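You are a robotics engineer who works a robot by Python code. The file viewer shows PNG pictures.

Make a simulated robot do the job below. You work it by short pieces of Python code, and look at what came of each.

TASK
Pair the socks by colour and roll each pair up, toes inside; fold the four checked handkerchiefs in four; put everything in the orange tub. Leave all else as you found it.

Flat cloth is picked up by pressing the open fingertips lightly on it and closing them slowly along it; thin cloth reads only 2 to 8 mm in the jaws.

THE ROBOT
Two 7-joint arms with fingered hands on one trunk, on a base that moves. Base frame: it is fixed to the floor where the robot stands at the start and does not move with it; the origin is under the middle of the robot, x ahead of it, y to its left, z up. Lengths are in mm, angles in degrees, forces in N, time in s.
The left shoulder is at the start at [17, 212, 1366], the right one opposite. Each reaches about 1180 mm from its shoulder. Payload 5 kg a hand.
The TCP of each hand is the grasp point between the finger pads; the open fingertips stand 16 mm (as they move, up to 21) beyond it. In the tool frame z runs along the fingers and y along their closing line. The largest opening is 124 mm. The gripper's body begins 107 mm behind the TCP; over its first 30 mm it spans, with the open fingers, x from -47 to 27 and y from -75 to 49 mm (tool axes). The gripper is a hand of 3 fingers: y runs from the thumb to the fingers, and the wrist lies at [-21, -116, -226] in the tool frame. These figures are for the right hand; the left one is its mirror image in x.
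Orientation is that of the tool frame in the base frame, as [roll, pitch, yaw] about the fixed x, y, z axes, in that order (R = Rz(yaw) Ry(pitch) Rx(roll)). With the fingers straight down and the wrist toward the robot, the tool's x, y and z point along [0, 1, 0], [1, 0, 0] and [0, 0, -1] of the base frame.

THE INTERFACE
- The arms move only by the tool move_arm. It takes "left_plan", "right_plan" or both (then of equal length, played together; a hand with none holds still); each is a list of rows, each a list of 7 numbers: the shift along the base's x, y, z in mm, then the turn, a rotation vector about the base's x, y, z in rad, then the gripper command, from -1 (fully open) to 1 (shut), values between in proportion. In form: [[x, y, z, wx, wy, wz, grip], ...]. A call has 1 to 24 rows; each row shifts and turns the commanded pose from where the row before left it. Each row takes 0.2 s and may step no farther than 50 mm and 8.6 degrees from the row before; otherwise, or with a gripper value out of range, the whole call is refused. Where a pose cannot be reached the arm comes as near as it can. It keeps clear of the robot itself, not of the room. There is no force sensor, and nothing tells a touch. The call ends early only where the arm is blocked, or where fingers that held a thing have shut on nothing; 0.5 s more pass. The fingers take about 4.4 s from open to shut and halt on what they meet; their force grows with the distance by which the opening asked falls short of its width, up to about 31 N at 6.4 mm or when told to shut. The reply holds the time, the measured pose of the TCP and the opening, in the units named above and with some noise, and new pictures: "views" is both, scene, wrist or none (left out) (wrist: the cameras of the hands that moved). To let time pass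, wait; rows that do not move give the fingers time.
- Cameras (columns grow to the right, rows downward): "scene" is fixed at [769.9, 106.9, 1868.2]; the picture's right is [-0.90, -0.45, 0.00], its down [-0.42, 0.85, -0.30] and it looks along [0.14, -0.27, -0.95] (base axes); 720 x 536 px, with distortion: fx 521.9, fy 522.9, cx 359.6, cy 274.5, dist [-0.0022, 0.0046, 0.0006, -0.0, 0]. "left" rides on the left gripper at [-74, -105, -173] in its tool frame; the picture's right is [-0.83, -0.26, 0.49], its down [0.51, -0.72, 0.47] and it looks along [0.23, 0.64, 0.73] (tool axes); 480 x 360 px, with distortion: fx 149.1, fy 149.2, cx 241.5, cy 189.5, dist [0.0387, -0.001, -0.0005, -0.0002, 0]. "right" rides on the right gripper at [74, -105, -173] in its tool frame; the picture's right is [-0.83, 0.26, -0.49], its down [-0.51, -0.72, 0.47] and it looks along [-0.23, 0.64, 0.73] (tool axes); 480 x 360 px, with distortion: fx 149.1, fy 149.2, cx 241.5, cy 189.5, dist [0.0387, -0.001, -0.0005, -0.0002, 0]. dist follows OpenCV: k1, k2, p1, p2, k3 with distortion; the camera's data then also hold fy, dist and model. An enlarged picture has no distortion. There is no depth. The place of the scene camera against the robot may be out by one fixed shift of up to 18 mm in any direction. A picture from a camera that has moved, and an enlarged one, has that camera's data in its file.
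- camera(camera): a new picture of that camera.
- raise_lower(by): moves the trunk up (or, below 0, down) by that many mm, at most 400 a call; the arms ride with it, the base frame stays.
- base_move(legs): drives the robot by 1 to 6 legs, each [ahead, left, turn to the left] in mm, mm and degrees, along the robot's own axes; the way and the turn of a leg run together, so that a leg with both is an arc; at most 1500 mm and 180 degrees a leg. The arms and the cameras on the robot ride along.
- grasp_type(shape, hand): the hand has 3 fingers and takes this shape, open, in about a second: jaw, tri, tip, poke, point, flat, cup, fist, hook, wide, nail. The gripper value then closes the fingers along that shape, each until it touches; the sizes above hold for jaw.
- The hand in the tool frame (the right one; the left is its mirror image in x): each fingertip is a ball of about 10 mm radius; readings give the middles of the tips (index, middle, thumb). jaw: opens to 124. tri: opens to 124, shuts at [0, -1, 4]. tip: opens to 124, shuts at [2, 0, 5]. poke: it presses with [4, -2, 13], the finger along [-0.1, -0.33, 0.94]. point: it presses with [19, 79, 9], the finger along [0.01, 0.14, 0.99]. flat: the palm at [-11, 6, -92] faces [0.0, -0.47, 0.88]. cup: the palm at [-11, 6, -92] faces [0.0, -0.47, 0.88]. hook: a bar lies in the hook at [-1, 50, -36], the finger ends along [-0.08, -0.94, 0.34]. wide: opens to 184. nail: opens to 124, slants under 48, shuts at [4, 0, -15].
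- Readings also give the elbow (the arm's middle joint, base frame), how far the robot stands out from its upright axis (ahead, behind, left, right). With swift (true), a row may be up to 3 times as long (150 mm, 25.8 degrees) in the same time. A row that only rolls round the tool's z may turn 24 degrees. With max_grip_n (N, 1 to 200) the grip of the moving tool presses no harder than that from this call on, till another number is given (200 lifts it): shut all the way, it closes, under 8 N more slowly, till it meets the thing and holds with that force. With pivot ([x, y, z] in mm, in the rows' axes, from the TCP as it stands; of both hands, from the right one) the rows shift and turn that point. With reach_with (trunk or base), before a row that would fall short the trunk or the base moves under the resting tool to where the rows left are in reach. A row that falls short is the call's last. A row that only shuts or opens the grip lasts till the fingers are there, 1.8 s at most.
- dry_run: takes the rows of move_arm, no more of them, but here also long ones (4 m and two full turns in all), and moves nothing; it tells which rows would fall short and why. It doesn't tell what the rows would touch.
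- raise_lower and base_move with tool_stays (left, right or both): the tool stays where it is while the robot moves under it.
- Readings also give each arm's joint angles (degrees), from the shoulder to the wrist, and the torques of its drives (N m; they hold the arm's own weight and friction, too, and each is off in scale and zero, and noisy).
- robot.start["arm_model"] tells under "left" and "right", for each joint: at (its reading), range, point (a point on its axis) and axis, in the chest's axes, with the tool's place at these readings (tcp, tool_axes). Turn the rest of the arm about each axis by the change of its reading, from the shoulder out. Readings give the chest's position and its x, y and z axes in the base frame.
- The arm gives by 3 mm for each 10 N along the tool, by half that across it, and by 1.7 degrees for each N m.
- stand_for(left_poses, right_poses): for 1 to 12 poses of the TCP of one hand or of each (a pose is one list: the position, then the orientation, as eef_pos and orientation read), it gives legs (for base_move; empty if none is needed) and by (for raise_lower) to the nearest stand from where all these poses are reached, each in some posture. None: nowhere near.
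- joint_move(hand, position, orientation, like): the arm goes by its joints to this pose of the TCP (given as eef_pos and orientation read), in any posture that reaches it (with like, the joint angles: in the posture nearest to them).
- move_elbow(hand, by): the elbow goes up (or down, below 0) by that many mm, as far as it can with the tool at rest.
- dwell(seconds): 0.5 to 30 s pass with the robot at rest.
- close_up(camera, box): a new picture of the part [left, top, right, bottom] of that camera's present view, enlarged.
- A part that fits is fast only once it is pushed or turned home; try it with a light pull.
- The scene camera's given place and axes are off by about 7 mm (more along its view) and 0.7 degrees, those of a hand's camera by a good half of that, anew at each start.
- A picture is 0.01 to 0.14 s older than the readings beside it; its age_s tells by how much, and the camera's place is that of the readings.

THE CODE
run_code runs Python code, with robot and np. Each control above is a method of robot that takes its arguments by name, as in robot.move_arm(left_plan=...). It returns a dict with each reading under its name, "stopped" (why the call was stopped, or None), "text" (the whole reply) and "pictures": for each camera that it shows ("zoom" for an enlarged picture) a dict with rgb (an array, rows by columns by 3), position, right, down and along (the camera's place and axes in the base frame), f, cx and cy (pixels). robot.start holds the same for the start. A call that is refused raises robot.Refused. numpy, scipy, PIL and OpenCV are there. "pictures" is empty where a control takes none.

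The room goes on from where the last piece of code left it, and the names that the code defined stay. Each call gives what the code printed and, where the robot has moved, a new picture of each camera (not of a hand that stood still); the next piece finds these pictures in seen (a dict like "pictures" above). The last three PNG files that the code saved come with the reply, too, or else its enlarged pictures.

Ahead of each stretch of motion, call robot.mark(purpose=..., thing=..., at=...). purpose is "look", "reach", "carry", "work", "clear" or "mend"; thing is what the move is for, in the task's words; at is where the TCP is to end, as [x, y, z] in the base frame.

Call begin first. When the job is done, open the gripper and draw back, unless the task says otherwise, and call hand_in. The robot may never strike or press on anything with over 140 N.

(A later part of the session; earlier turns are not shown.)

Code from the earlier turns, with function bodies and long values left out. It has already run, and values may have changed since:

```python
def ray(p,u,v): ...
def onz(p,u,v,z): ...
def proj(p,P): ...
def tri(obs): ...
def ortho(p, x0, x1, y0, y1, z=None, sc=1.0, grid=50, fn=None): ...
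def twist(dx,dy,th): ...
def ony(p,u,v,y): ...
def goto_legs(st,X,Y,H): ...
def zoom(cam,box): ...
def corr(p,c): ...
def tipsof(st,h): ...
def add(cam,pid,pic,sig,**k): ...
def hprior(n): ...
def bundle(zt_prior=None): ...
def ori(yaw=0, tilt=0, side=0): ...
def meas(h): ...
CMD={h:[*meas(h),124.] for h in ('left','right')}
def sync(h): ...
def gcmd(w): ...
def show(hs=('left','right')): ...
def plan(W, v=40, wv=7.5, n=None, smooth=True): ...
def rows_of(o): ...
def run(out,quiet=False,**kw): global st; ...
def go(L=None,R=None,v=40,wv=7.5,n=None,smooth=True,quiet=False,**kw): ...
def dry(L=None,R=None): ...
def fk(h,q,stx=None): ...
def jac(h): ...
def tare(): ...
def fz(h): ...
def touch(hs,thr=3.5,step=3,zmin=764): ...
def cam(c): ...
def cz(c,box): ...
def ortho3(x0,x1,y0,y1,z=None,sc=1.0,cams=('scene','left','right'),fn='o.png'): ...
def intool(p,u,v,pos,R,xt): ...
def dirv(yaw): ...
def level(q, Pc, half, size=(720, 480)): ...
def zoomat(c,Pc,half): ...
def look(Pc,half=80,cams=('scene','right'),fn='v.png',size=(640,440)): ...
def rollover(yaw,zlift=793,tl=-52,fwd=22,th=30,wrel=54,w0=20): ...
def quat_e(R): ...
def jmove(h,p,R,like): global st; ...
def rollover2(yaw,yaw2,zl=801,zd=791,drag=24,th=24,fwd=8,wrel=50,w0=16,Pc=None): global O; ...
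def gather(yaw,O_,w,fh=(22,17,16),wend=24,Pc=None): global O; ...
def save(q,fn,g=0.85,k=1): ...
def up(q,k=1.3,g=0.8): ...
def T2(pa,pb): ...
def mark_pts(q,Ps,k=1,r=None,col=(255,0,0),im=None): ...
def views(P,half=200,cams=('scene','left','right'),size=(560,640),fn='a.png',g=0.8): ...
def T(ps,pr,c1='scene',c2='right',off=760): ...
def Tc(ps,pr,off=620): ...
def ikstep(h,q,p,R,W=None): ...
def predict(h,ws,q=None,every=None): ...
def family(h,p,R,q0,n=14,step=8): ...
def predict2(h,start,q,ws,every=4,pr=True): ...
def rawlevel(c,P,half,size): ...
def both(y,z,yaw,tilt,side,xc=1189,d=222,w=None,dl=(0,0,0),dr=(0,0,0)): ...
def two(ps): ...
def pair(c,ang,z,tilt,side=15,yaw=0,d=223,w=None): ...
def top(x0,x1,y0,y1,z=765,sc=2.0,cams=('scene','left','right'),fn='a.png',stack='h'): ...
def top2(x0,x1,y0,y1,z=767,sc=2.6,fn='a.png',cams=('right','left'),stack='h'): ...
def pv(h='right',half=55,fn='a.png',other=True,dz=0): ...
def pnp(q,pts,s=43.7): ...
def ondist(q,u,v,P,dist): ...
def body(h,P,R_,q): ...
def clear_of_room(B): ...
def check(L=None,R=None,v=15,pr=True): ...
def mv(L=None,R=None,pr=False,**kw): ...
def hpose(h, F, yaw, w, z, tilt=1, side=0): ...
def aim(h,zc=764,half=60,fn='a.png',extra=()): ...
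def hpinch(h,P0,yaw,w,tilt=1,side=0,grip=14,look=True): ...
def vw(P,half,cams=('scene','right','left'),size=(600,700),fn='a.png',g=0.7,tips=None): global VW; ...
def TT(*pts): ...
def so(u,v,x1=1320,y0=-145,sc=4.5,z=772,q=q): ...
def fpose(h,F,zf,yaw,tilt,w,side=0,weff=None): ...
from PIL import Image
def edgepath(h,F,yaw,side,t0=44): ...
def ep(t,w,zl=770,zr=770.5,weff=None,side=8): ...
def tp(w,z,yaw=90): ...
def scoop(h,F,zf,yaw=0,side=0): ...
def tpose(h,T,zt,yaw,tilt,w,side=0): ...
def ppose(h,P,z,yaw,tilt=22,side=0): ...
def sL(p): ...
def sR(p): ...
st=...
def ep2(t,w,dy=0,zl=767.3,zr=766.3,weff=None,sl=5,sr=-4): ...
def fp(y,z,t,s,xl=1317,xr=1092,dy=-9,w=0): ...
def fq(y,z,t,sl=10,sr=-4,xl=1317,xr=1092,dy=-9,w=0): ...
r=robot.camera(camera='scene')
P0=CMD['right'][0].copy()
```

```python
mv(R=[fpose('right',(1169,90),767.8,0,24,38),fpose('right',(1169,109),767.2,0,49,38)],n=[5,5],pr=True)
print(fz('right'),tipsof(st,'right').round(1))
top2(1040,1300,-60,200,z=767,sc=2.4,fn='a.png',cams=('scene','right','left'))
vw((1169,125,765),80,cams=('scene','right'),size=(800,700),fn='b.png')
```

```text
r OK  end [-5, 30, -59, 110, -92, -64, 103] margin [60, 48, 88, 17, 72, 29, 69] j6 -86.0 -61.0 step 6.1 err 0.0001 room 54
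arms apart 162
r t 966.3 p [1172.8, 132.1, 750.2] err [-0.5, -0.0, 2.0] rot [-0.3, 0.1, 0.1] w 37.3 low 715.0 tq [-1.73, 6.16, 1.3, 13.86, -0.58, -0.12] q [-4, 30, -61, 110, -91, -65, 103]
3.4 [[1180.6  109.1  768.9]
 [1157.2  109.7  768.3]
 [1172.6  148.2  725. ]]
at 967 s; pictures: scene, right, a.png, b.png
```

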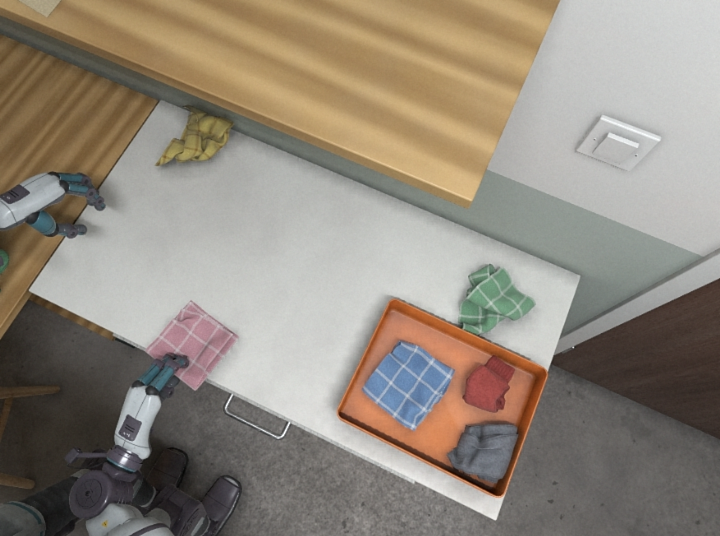

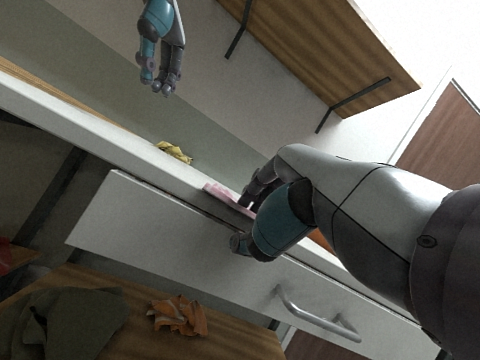

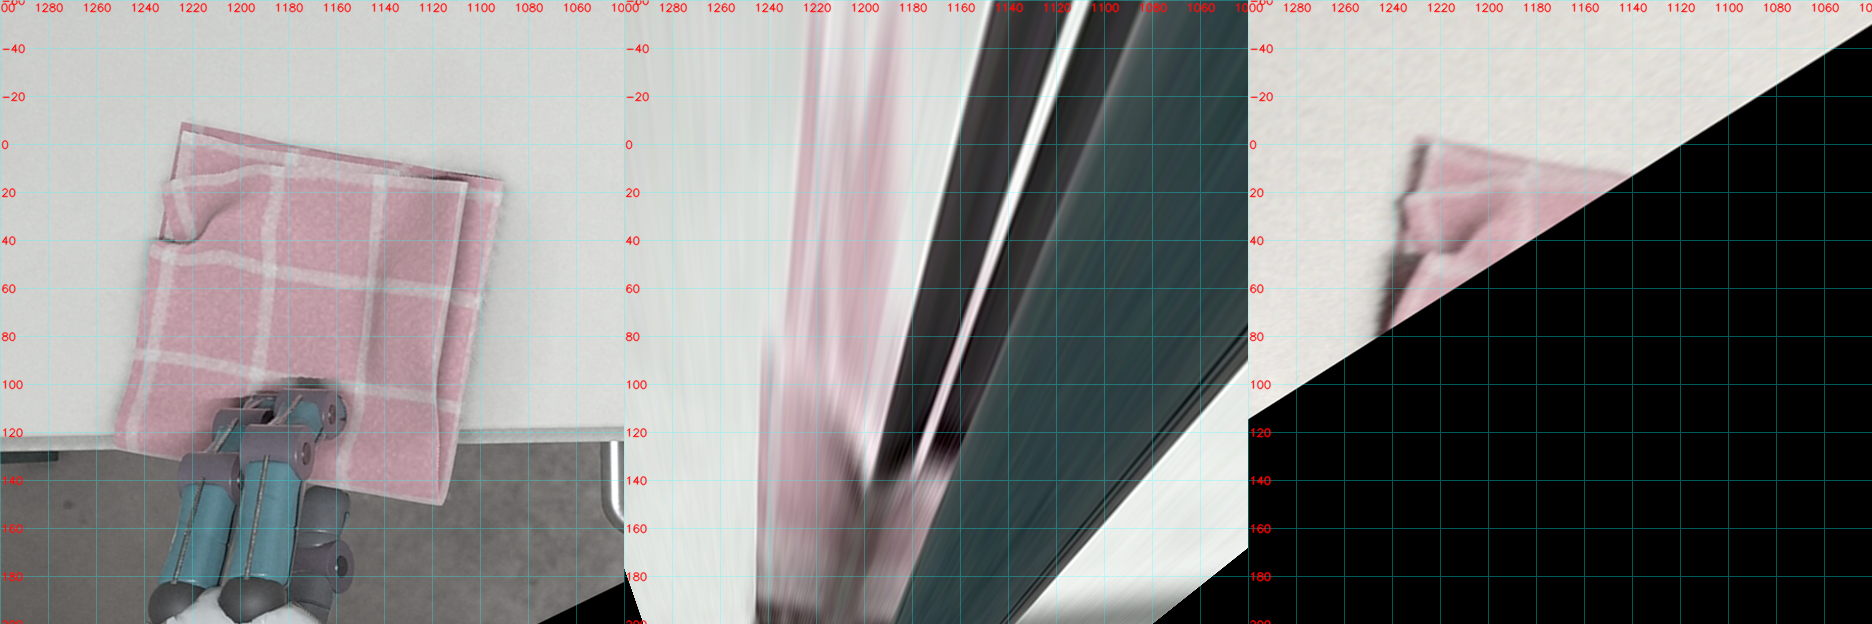

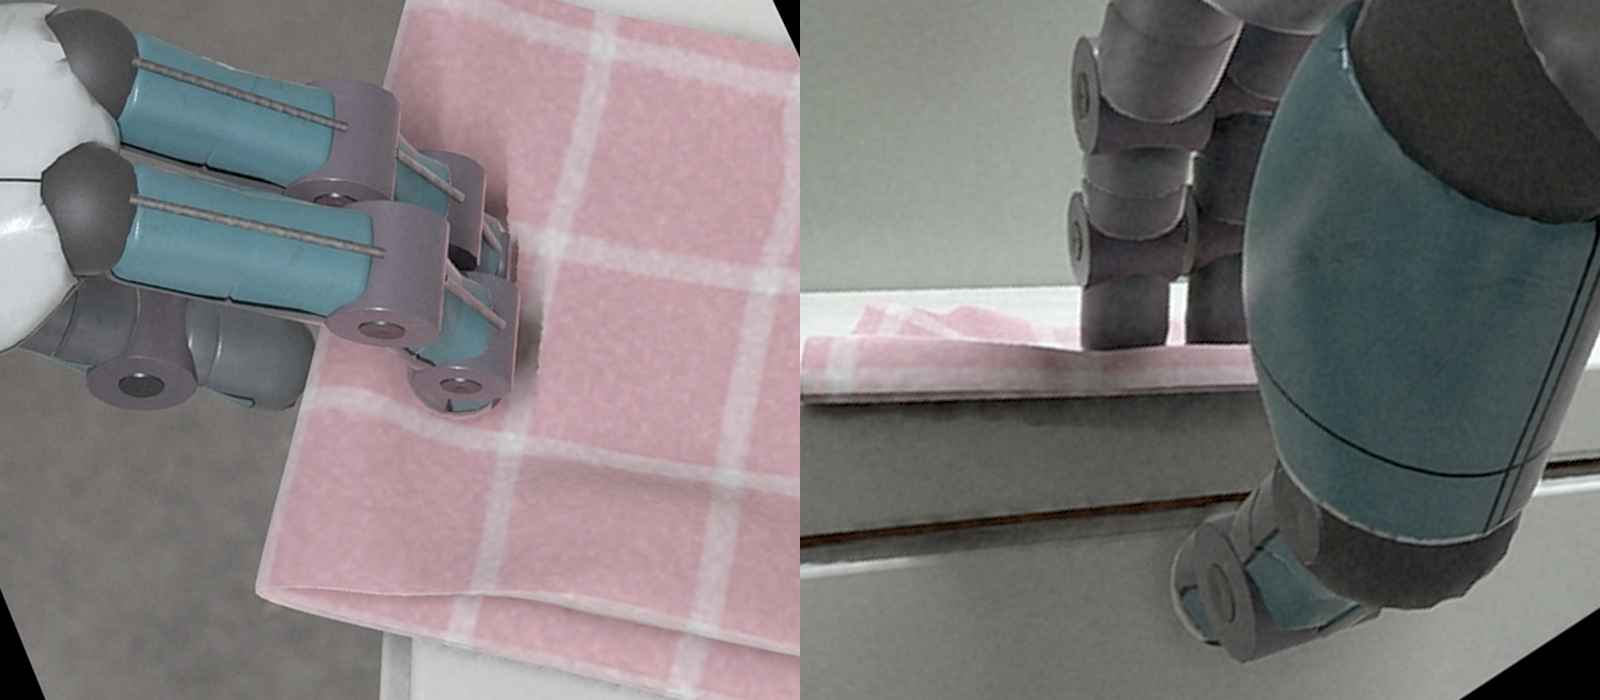

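```python
robot.mark(purpose='reach',thing='pink handkerchief: pinch its spine',at=[1173,119,758])
SC=scoop('right',(1169,112),766.8)
mv(R=SC[:2],n=[4,3],max_grip_n=18)
print(fz('right'),tipsof(st,'right').round(1))
vw((1169,125,765),70,cams=('scene','right'),size=(800,700),fn='b.png')
```

```text
r t 968.6 p [1173.9, 127.8, 757.1] err [0.6, 0.3, 1.6] rot [-0.0, 0.2, 0.2] w 16.2 low 730.7 tq [0.26, 6.09, 2.59, 13.77, -1.15, -0.55] q [0, 31, -67, 105, -99, -72, 110]
-0.0 [[1183.3  115.2  768.5]
 [1159.1  115.   768.7]
 [1174.2  134.9  740.7]]
at 969 s; pictures: scene, right, b.png
```

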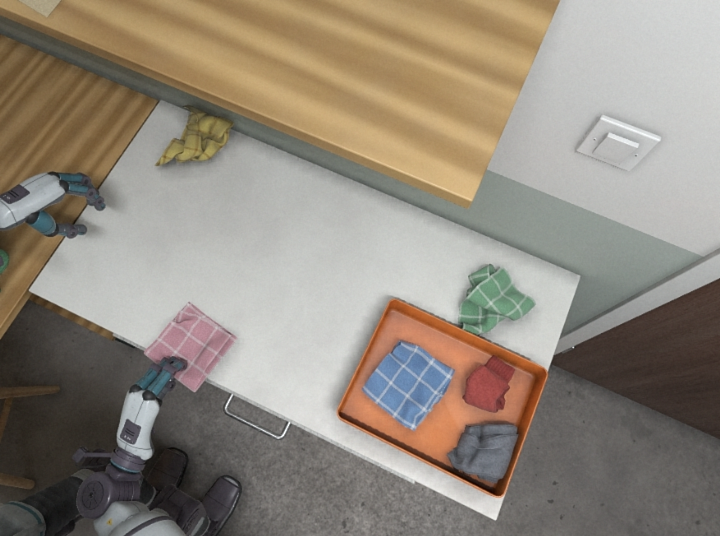

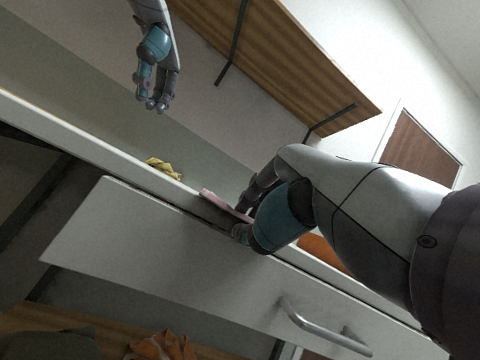

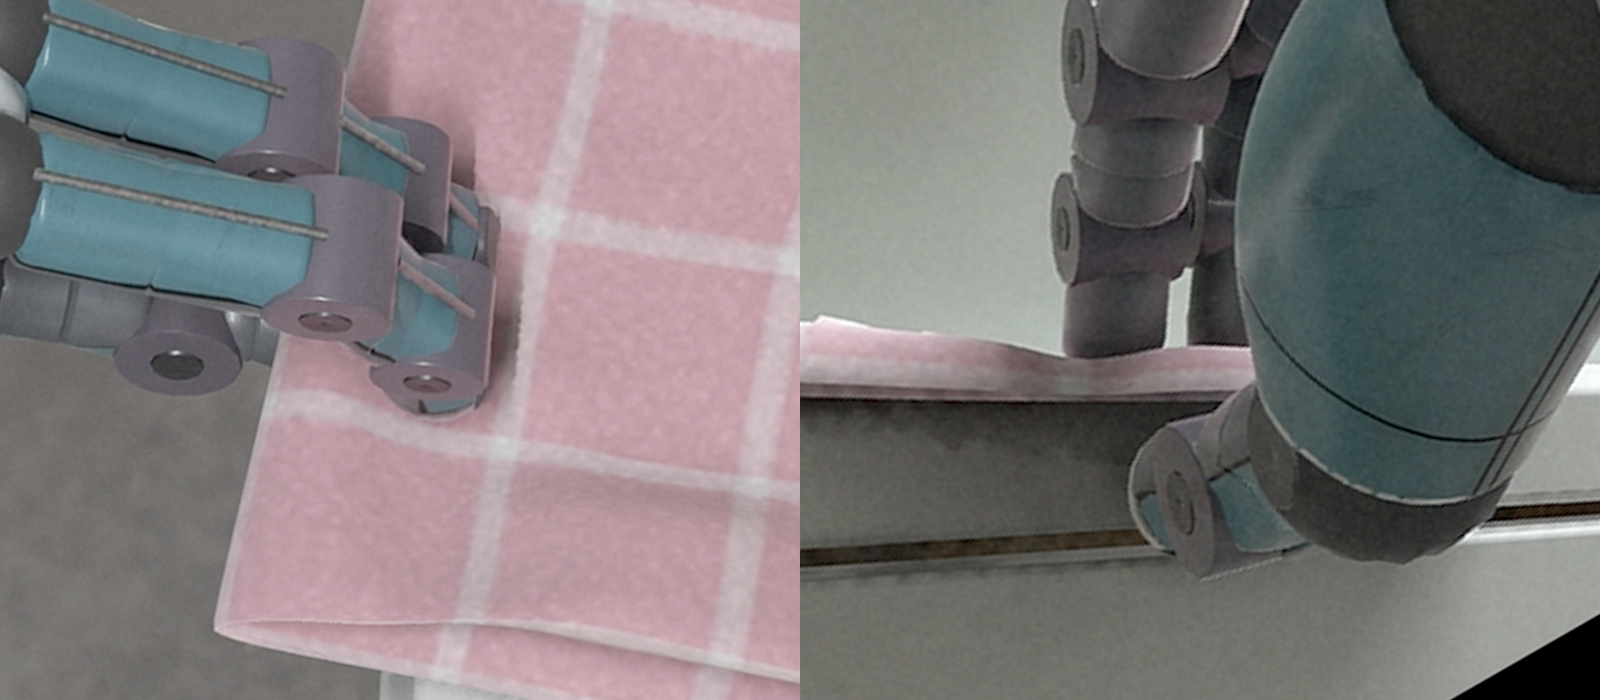

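```python
SC=scoop('right',(1169,111),766.8)
mv(R=SC[2:],n=[3,3],max_grip_n=18)
print(fz('right'),tipsof(st,'right').round(1))
vw((1169,125,765),70,cams=('scene','right'),size=(800,700),fn='b.png')
```

```text
r t 970.5 p [1173.6, 125.6, 764.9] err [0.3, 0.3, 2.5] rot [-0.1, -0.0, 0.1] w 5.8 low 745.9 tq [-1.57, 7.34, 1.28, 11.42, 0.07, -0.14] q [-1, 32, -65, 110, -93, -69, 105]
6.2 [[1181.5  116.   771.2]
 [1158.2  116.1  769.8]
 [1173.5  130.1  755.9]]
at 970 s; pictures: scene, right, b.png
```

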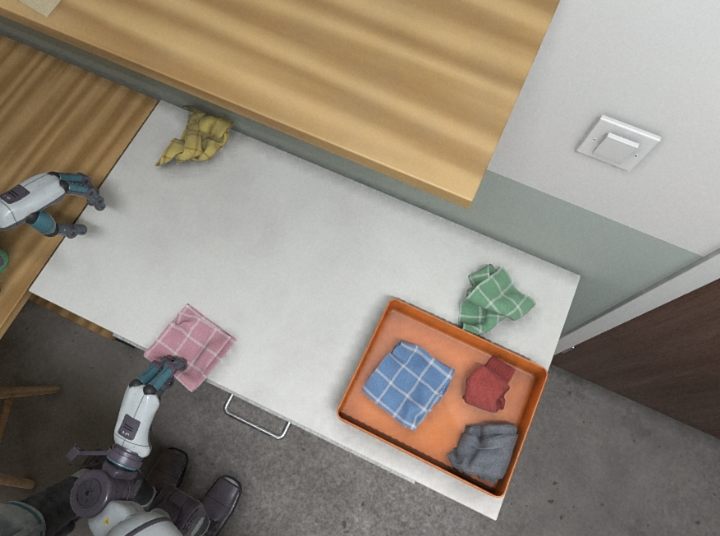

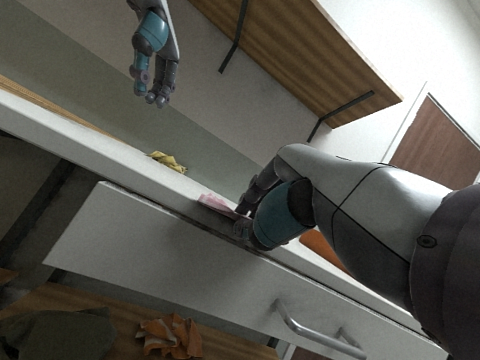

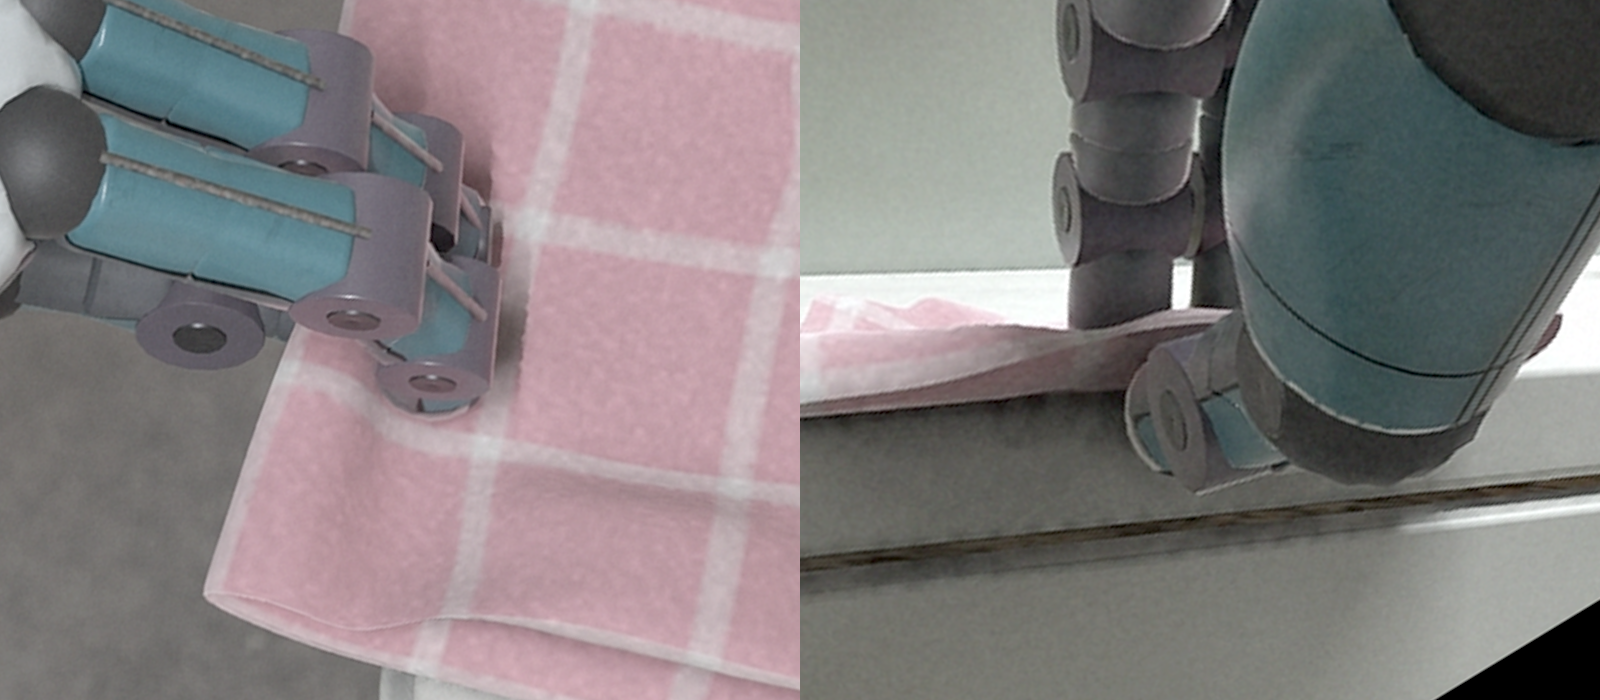

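```python
A=[((1174,116,805),ori(0,49,0),0),((1150,65,905),ori(0,20,0),0),((1050,60,962),ori(0,-10,0),0)]
B=[((880,68,968),ori(0,-24,0),0),((733,72,965),ori(0,-28,0),0)]
C=[((731,72,915),ori(0,-28,0),0),((730,28,868),ori(0,-26,0),0),((729,-15,830),ori(0,-24,0),0),((728,-58,808),ori(0,-22,0),0),((728,-100,800),ori(0,-20,0),0),((728,-104,800),ori(0,-9,0),14),((728,-114,806),ori(0,4,0),36)]
print(check(R=A+B+C))
robot.mark(purpose='carry',thing='pink handkerchief, folded, to the orange tub',at=[728,-100,800])
mv(R=A,v=30)
vw(CMD['right'][0]+[0,0,-60],130,cams=('scene','right','left'),size=(600,700),fn='b.png')
```

```text
r BAD end [6, 39, 3, 103, 35, -57, 8] margin [65, 54, 82, 0, 71, 7, 67] j6 -108.0 -57.0 step 7.4 err 0.0001 room 23
arms apart 181
False
r BAD end [19, 33, -27, 142, 20, -108, 44] margin [65, 54, 82, 1, 71, 7, 67] j6 -108.0 -66.0 step 7.4 err 0.0 room 121
Traceback (most recent call last):
  File "code282", line 7, in <module>
    mv(R=A,v=30)
    ~~^^^^^^^^^^
  File "code173", line 35, in mv
    assert check(L=L,R=R,pr=pr),'path not clear'
           ~~~~~^^^^^^^^^^^^^^^
AssertionError: path not clear
at 970 s; pictures: none, as the robot has not moved
```

```python
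for y1,y2,y3,t2,t3 in [(45,0,30,-8,-20),(45,0,30,0,-15),(30,-20,20,0,-15),(45,10,40,5,-12)]:
    A=[((1174,114,805),ori(0,49,0),0),((1145,y1,900),ori(0,25,0),0),((1040,y2,950),ori(0,t2,0),0)]
    B=[((880,y3,966),ori(0,t3,0),0),((733,72,965),ori(0,-28,0),0)]
    print(check(R=A+B),check(R=A+B+C))
```

```text
r OK  end [-2, 61, 11, 123, 60, -95, 24] margin [64, 54, 82, 5, 71, 14, 67] j6 -101.0 -66.0 step 6.8 err 0.0 room 116
arms apart 180
r OK  end [6, 45, -2, 103, 35, -53, 13] margin [63, 54, 82, 5, 71, 14, 67] j6 -101.0 -53.0 step 6.8 err 0.0 room 23
arms apart 180
True True
r OK  end [-5, 68, 9, 123, 64, -88, 27] margin [61, 54, 82, 5, 71, 21, 67] j6 -94.0 -66.0 step 5.9 err 0.0 room 116
arms apart 181
r OK  end [6, 49, -6, 103, 36, -50, 19] margin [60, 54, 82, 5, 71, 21, 67] j6 -94.0 -50.0 step 5.9 err 0.0 room 23
arms apart 181
True True
r OK  end [-5, 68, 9, 123, 64, -88, 27] margin [61, 54, 82, 6, 71, 21, 67] j6 -94.0 -66.0 step 6.2 err 0.0 room 116
arms apart 175
r OK  end [6, 49, -6, 103, 36, -50, 19] margin [60, 54, 82, 6, 71, 21, 67] j6 -94.0 -50.0 step 6.2 err 0.0 room 23
arms apart 175
True True
r OK  end [-7, 74, 7, 123, 67, -81, 30] margin [59, 54, 82, 3, 71, 25, 67] j6 -90.0 -66.0 step 6.0 err 0.0 room 116
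arms apart 182
r OK  end [7, 53, -10, 103, 36, -48, 23] margin [56, 54, 82, 3, 71, 25, 67] j6 -90.0 -48.0 step 6.0 err 0.0 room 23
arms apart 182
True True
at 970 s; pictures: none, as the robot has not moved
```

```python
A=[((1174,114,805),ori(0,49,0),0),((1145,45,900),ori(0,25,0),0),((1040,0,950),ori(0,-8,0),0)]
B=[((880,30,966),ori(0,-20,0),0),((733,72,965),ori(0,-28,0),0)]
robot.mark(purpose='carry',thing='pink handkerchief, folded, to the orange tub',at=[728,-100,800])
mv(R=A+B,v=30)
vw(CMD['right'][0]+[0,0,-60],130,cams=('scene','right','left'),size=(600,700),fn='b.png')
```

```text
r t 975.8 p [732.8, 72.1, 965.6] err [-0.2, 0.1, 0.6] rot [-0.2, -0.2, 0.1] w 1.6 low 947.1 tq [12.3, 29.78, 15.38, 6.83, 0.3, 0.46] q [-2, 62, 11, 123, 61, -94, 24]
at 976 s; pictures: scene, right, b.png
```

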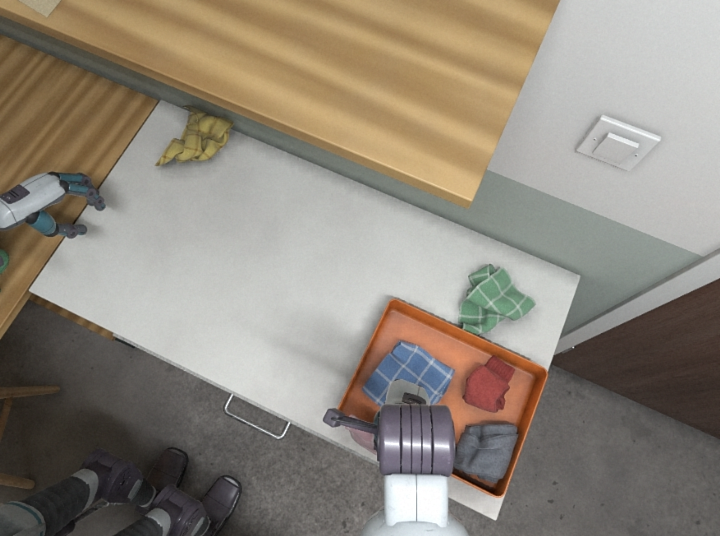

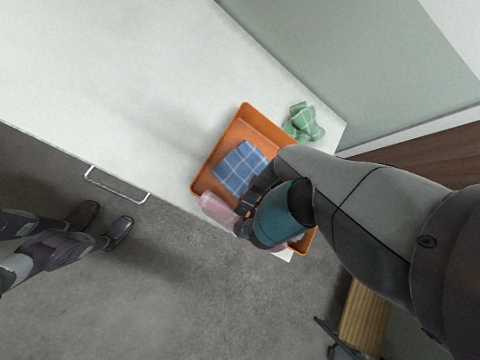

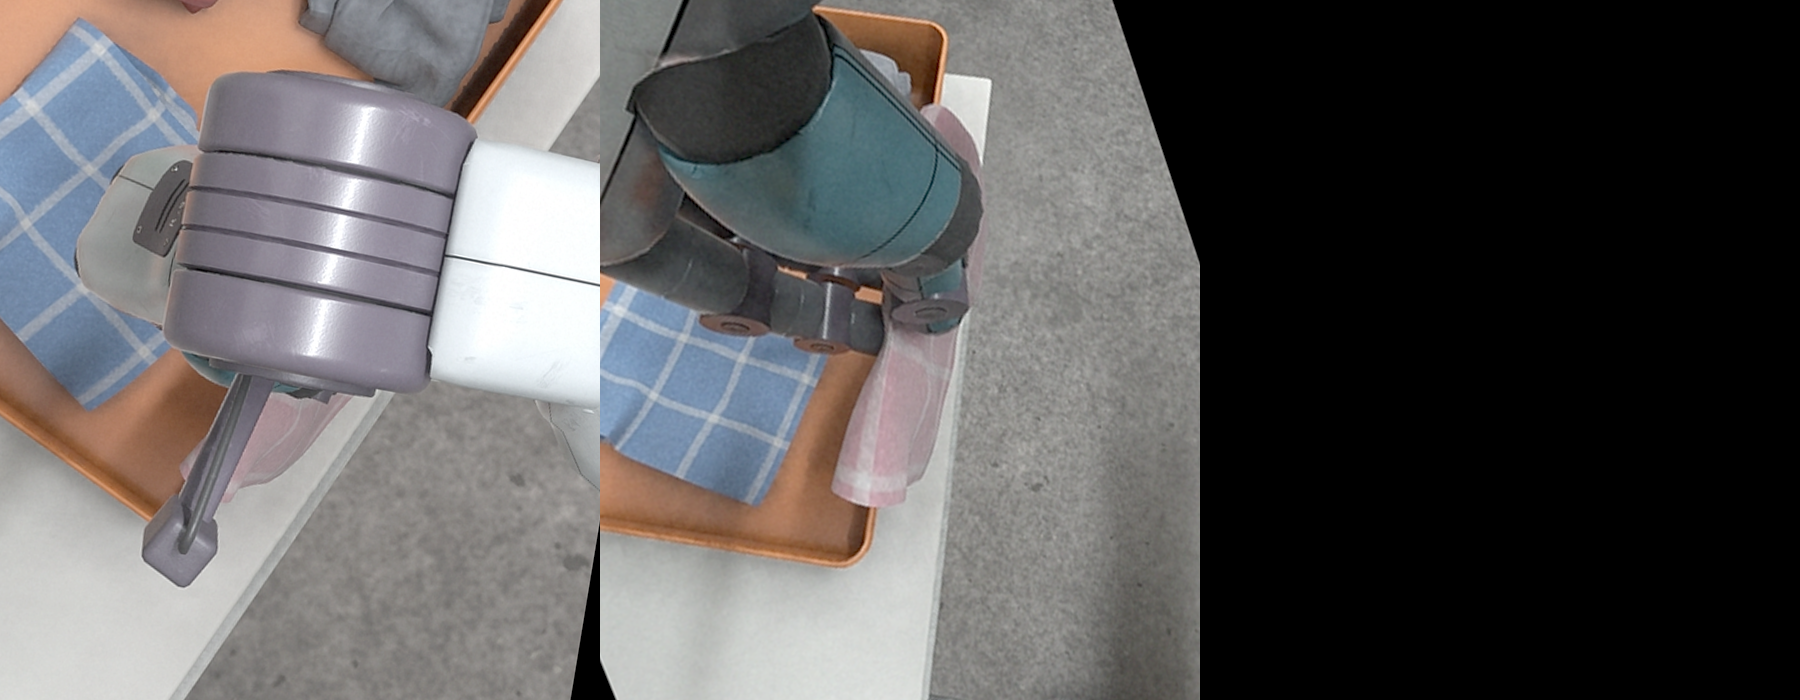

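```python
vw((790,80,880),80,cams=('scene','right'),size=(900,800),fn='b.png')
```

```text
at 976 s; pictures: b.png
```

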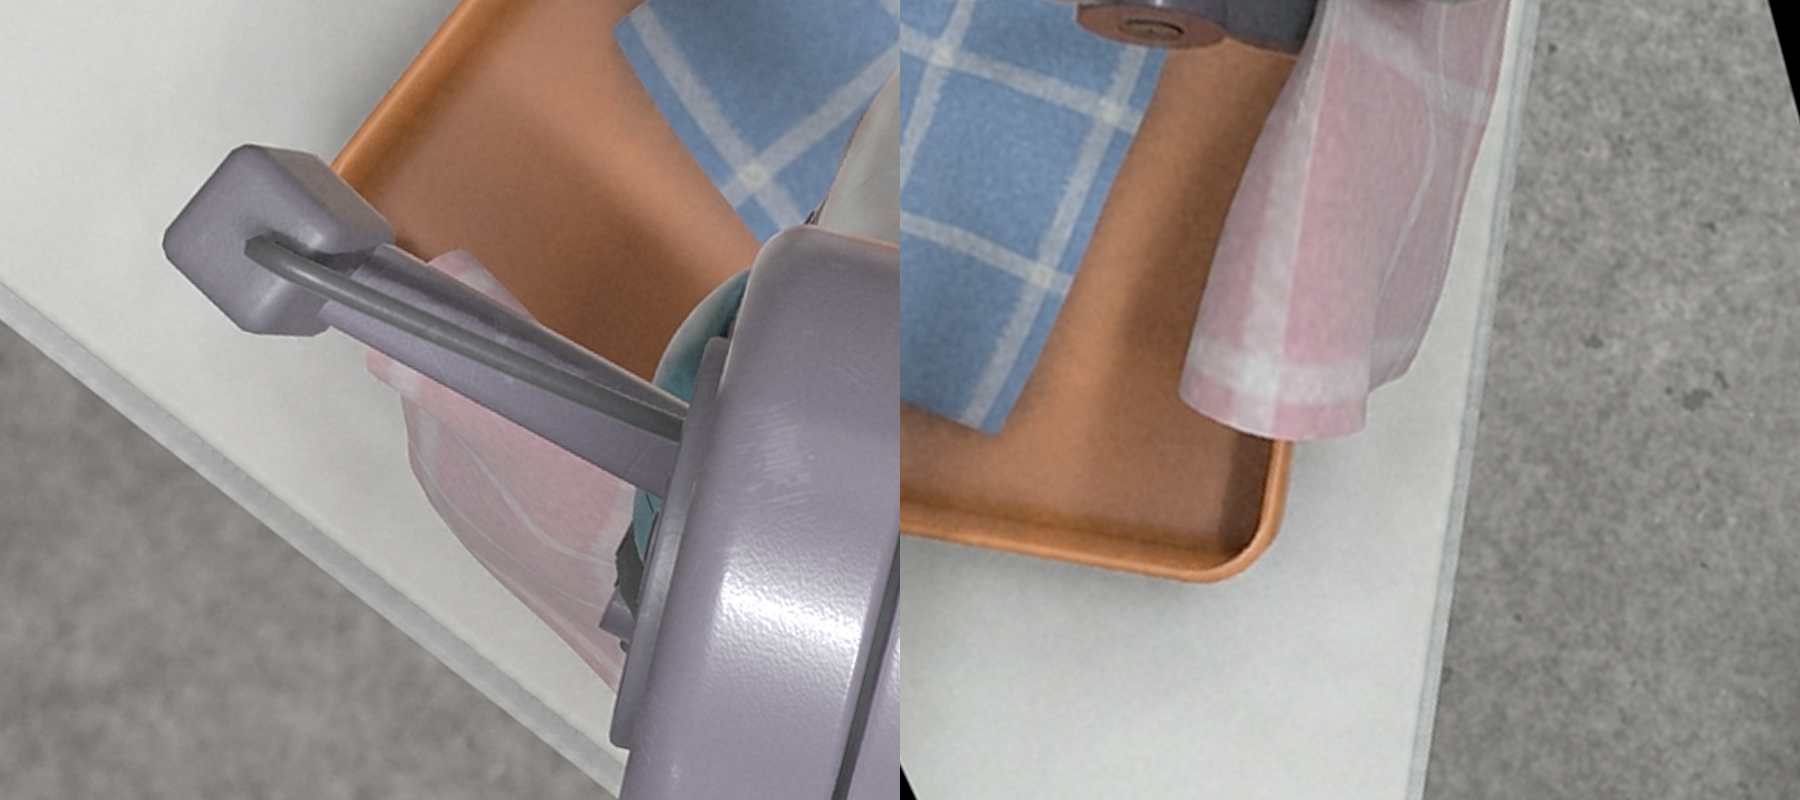

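```python
C=[((731,72,917),ori(0,-28,0),0),((730,28,870),ori(0,-26,0),0),((729,-15,830),ori(0,-24,0),0),((728,-58,808),ori(0,-22,0),0)]
mv(R=C,v=22)
vw((740,-10,800),110,cams=('scene','right'),size=(900,800),fn='b.png')
```

```text
r t 979.0 p [729.2, -57.8, 808.5] err [1.2, 0.2, 0.5] rot [0.1, -0.1, 0.1] w 1.6 low 790.7 tq [19.5, 28.47, 15.42, 10.77, 0.15, 0.68] q [16, 49, -10, 100, 46, -80, 14]
at 979 s; pictures: scene, right, b.png
```

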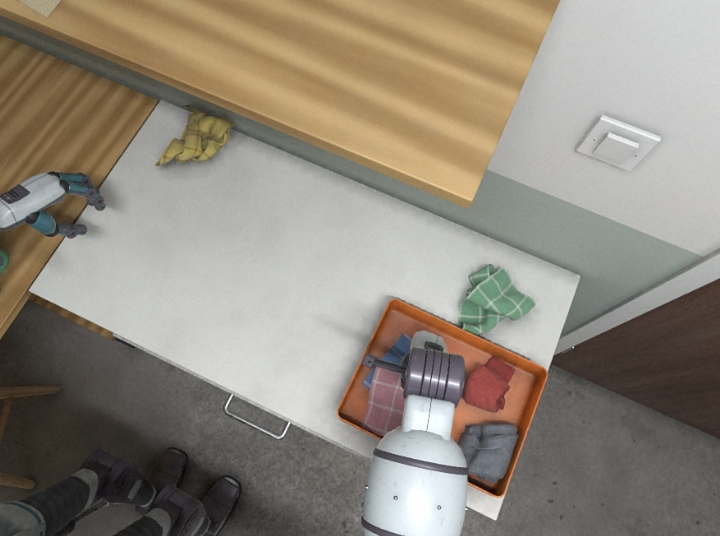

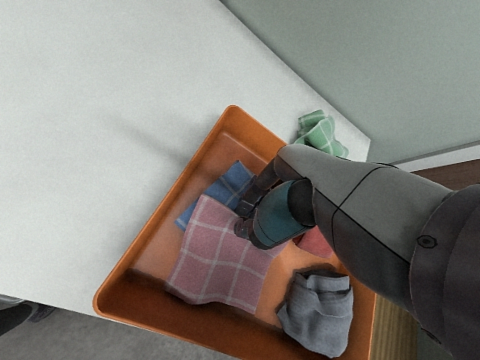

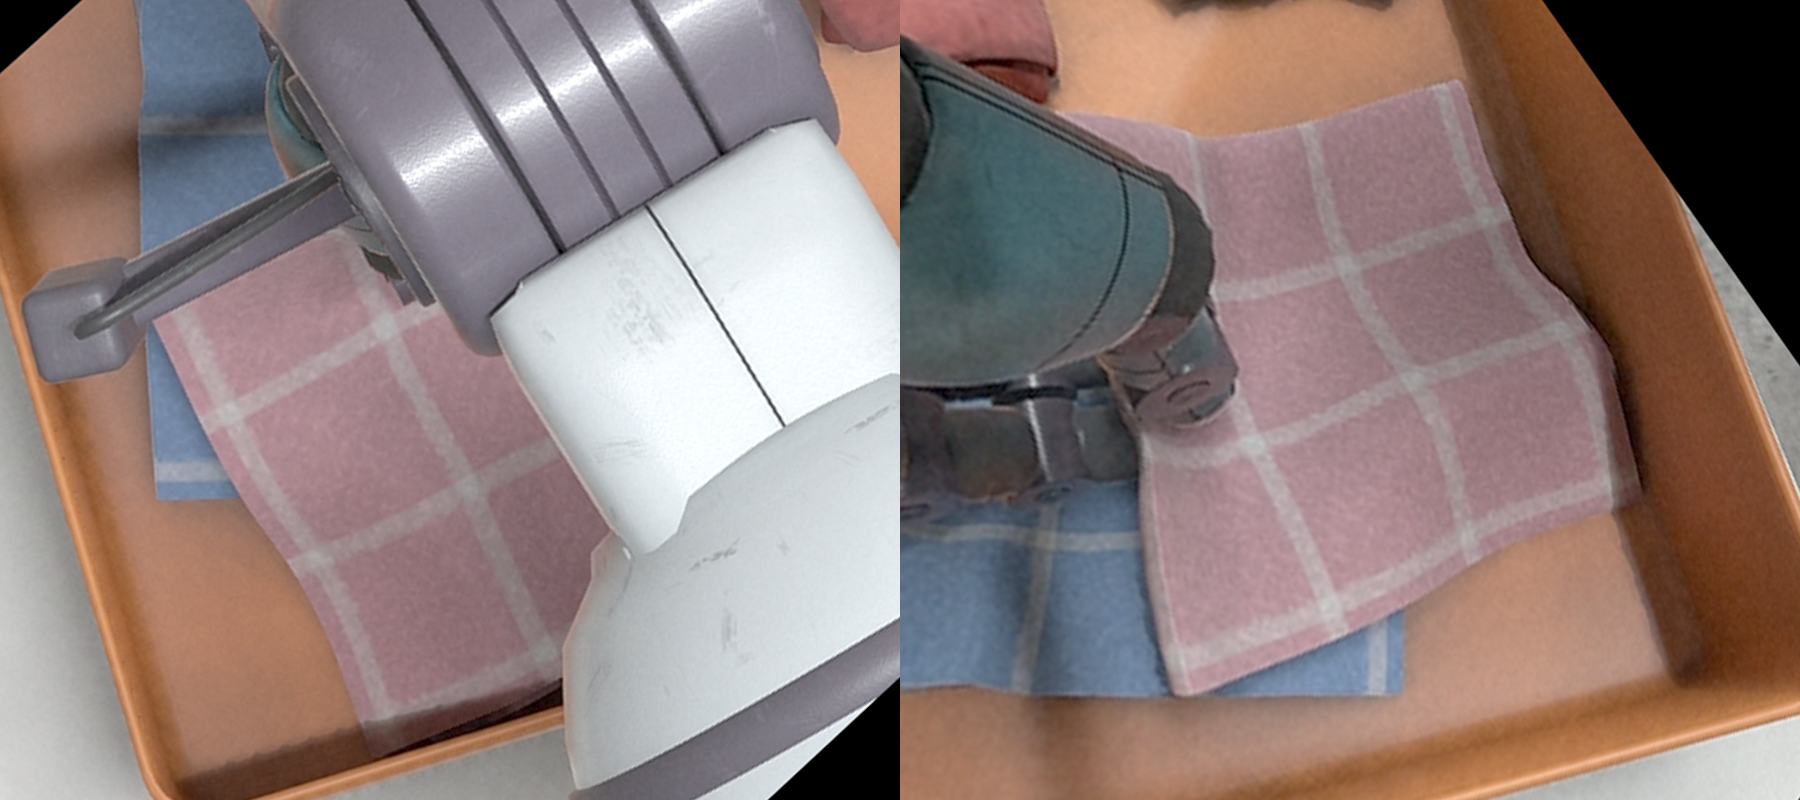

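```python
mv(R=[((728,-84,801),ori(0,-20,0),0)],n=[3])
robot.mark(purpose='clear',thing='pink handkerchief',at=[735,-90,900])
mv(R=[((728,-88,800),ori(0,-9,0),14),((728,-99,806),ori(0,4,0),36),((730,-104,835),ori(0,6,0),38)],n=[4,5,3])
vw((740,-40,790),120,cams=('scene','right'),size=(900,800),fn='b.png')
```

```text
r t 980.2 p [728.8, -83.5, 802.1] err [0.8, 0.5, 1.1] rot [-0.2, -0.1, 0.1] w 1.6 low 784.6 tq [20.64, 27.95, 15.36, 10.95, 0.11, 0.82] q [18, 48, -11, 97, 44, -77, 13]
r t 982.9 p [730.0, -103.4, 836.2] err [0.0, 0.6, 1.2] rot [0.2, -0.1, 0.3] w 36.5 low 819.5 tq [15.46, 27.35, 14.23, 10.97, 0.13, 1.3] q [3, 46, 0, 108, 36, -53, 15]
at 983 s; pictures: scene, right, b.png
```

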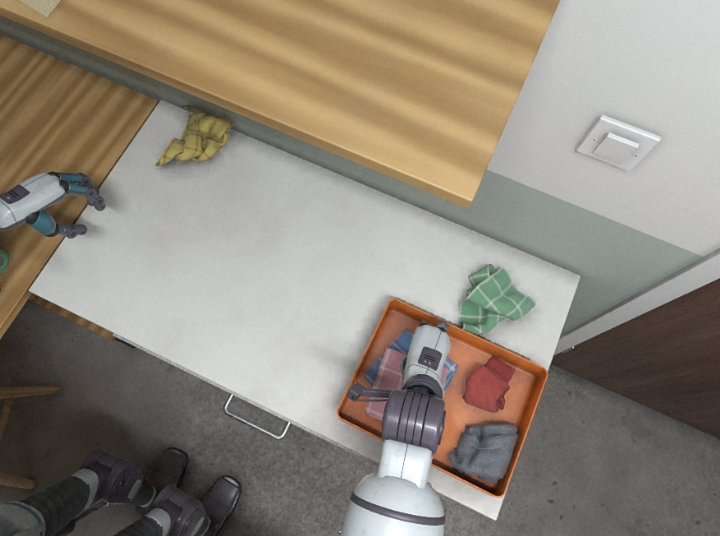

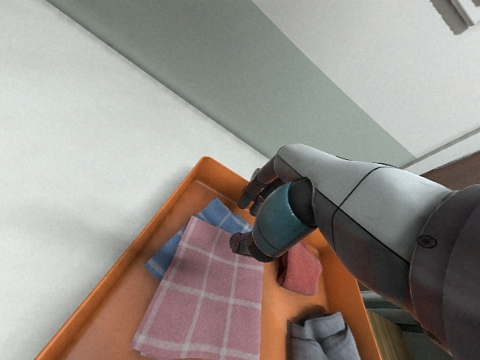

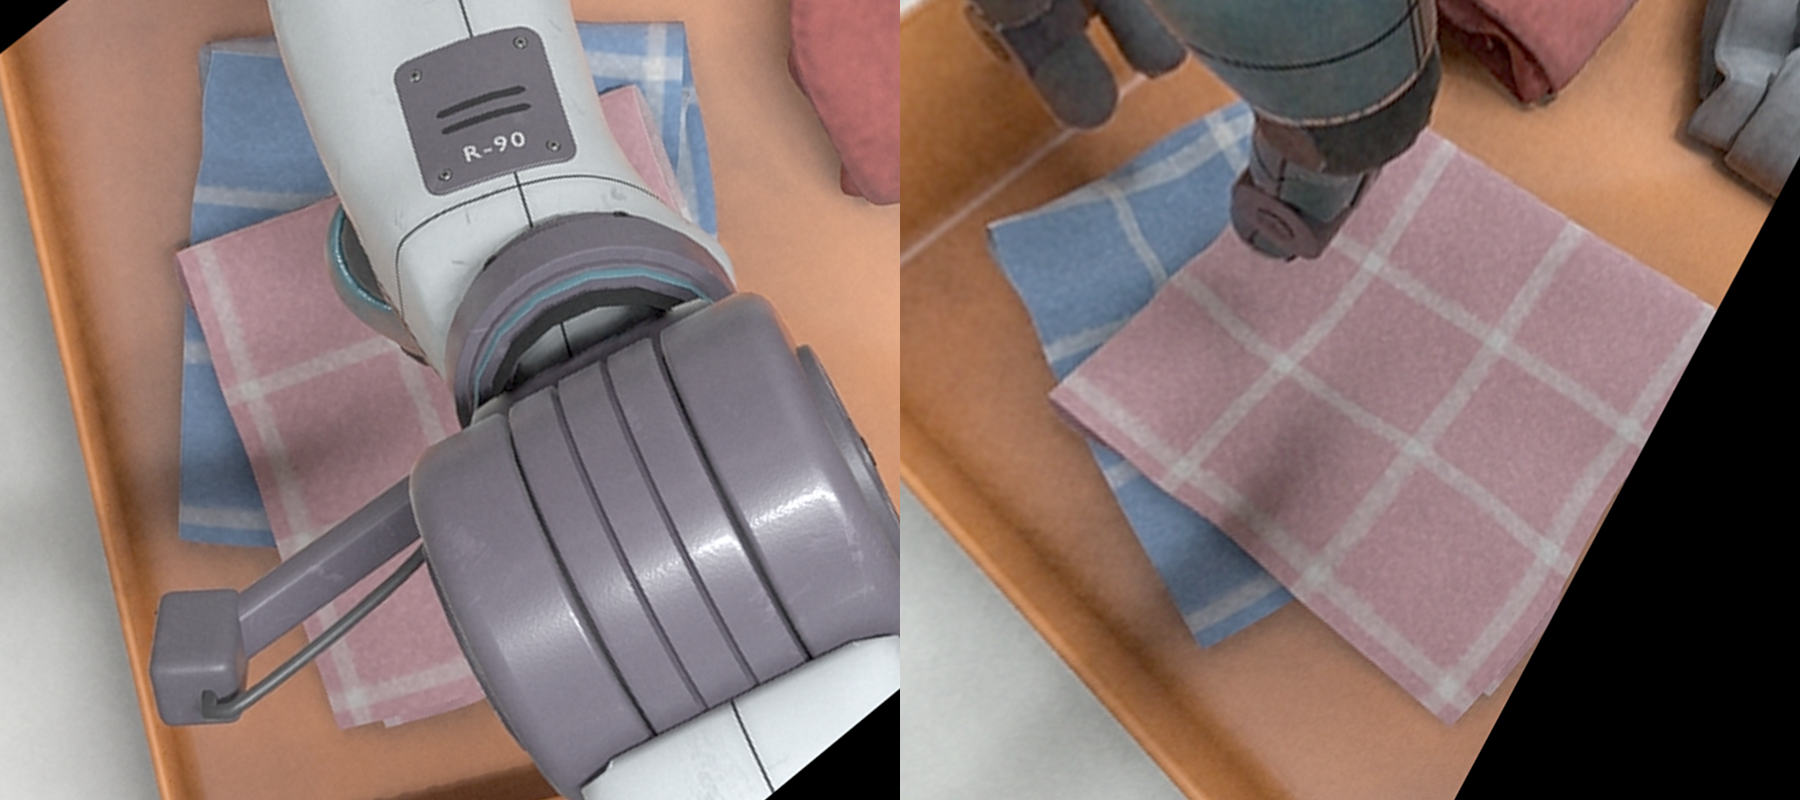

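```python
top2(520,760,-410,-170,z=780,sc=4.5,fn='a.png',cams=('scene',))
top2(1320,1540,-430,-210,z=780,sc=4.5,fn='b.png',cams=('scene',))
```

```text
at 983 s; pictures: a.png, b.png
```

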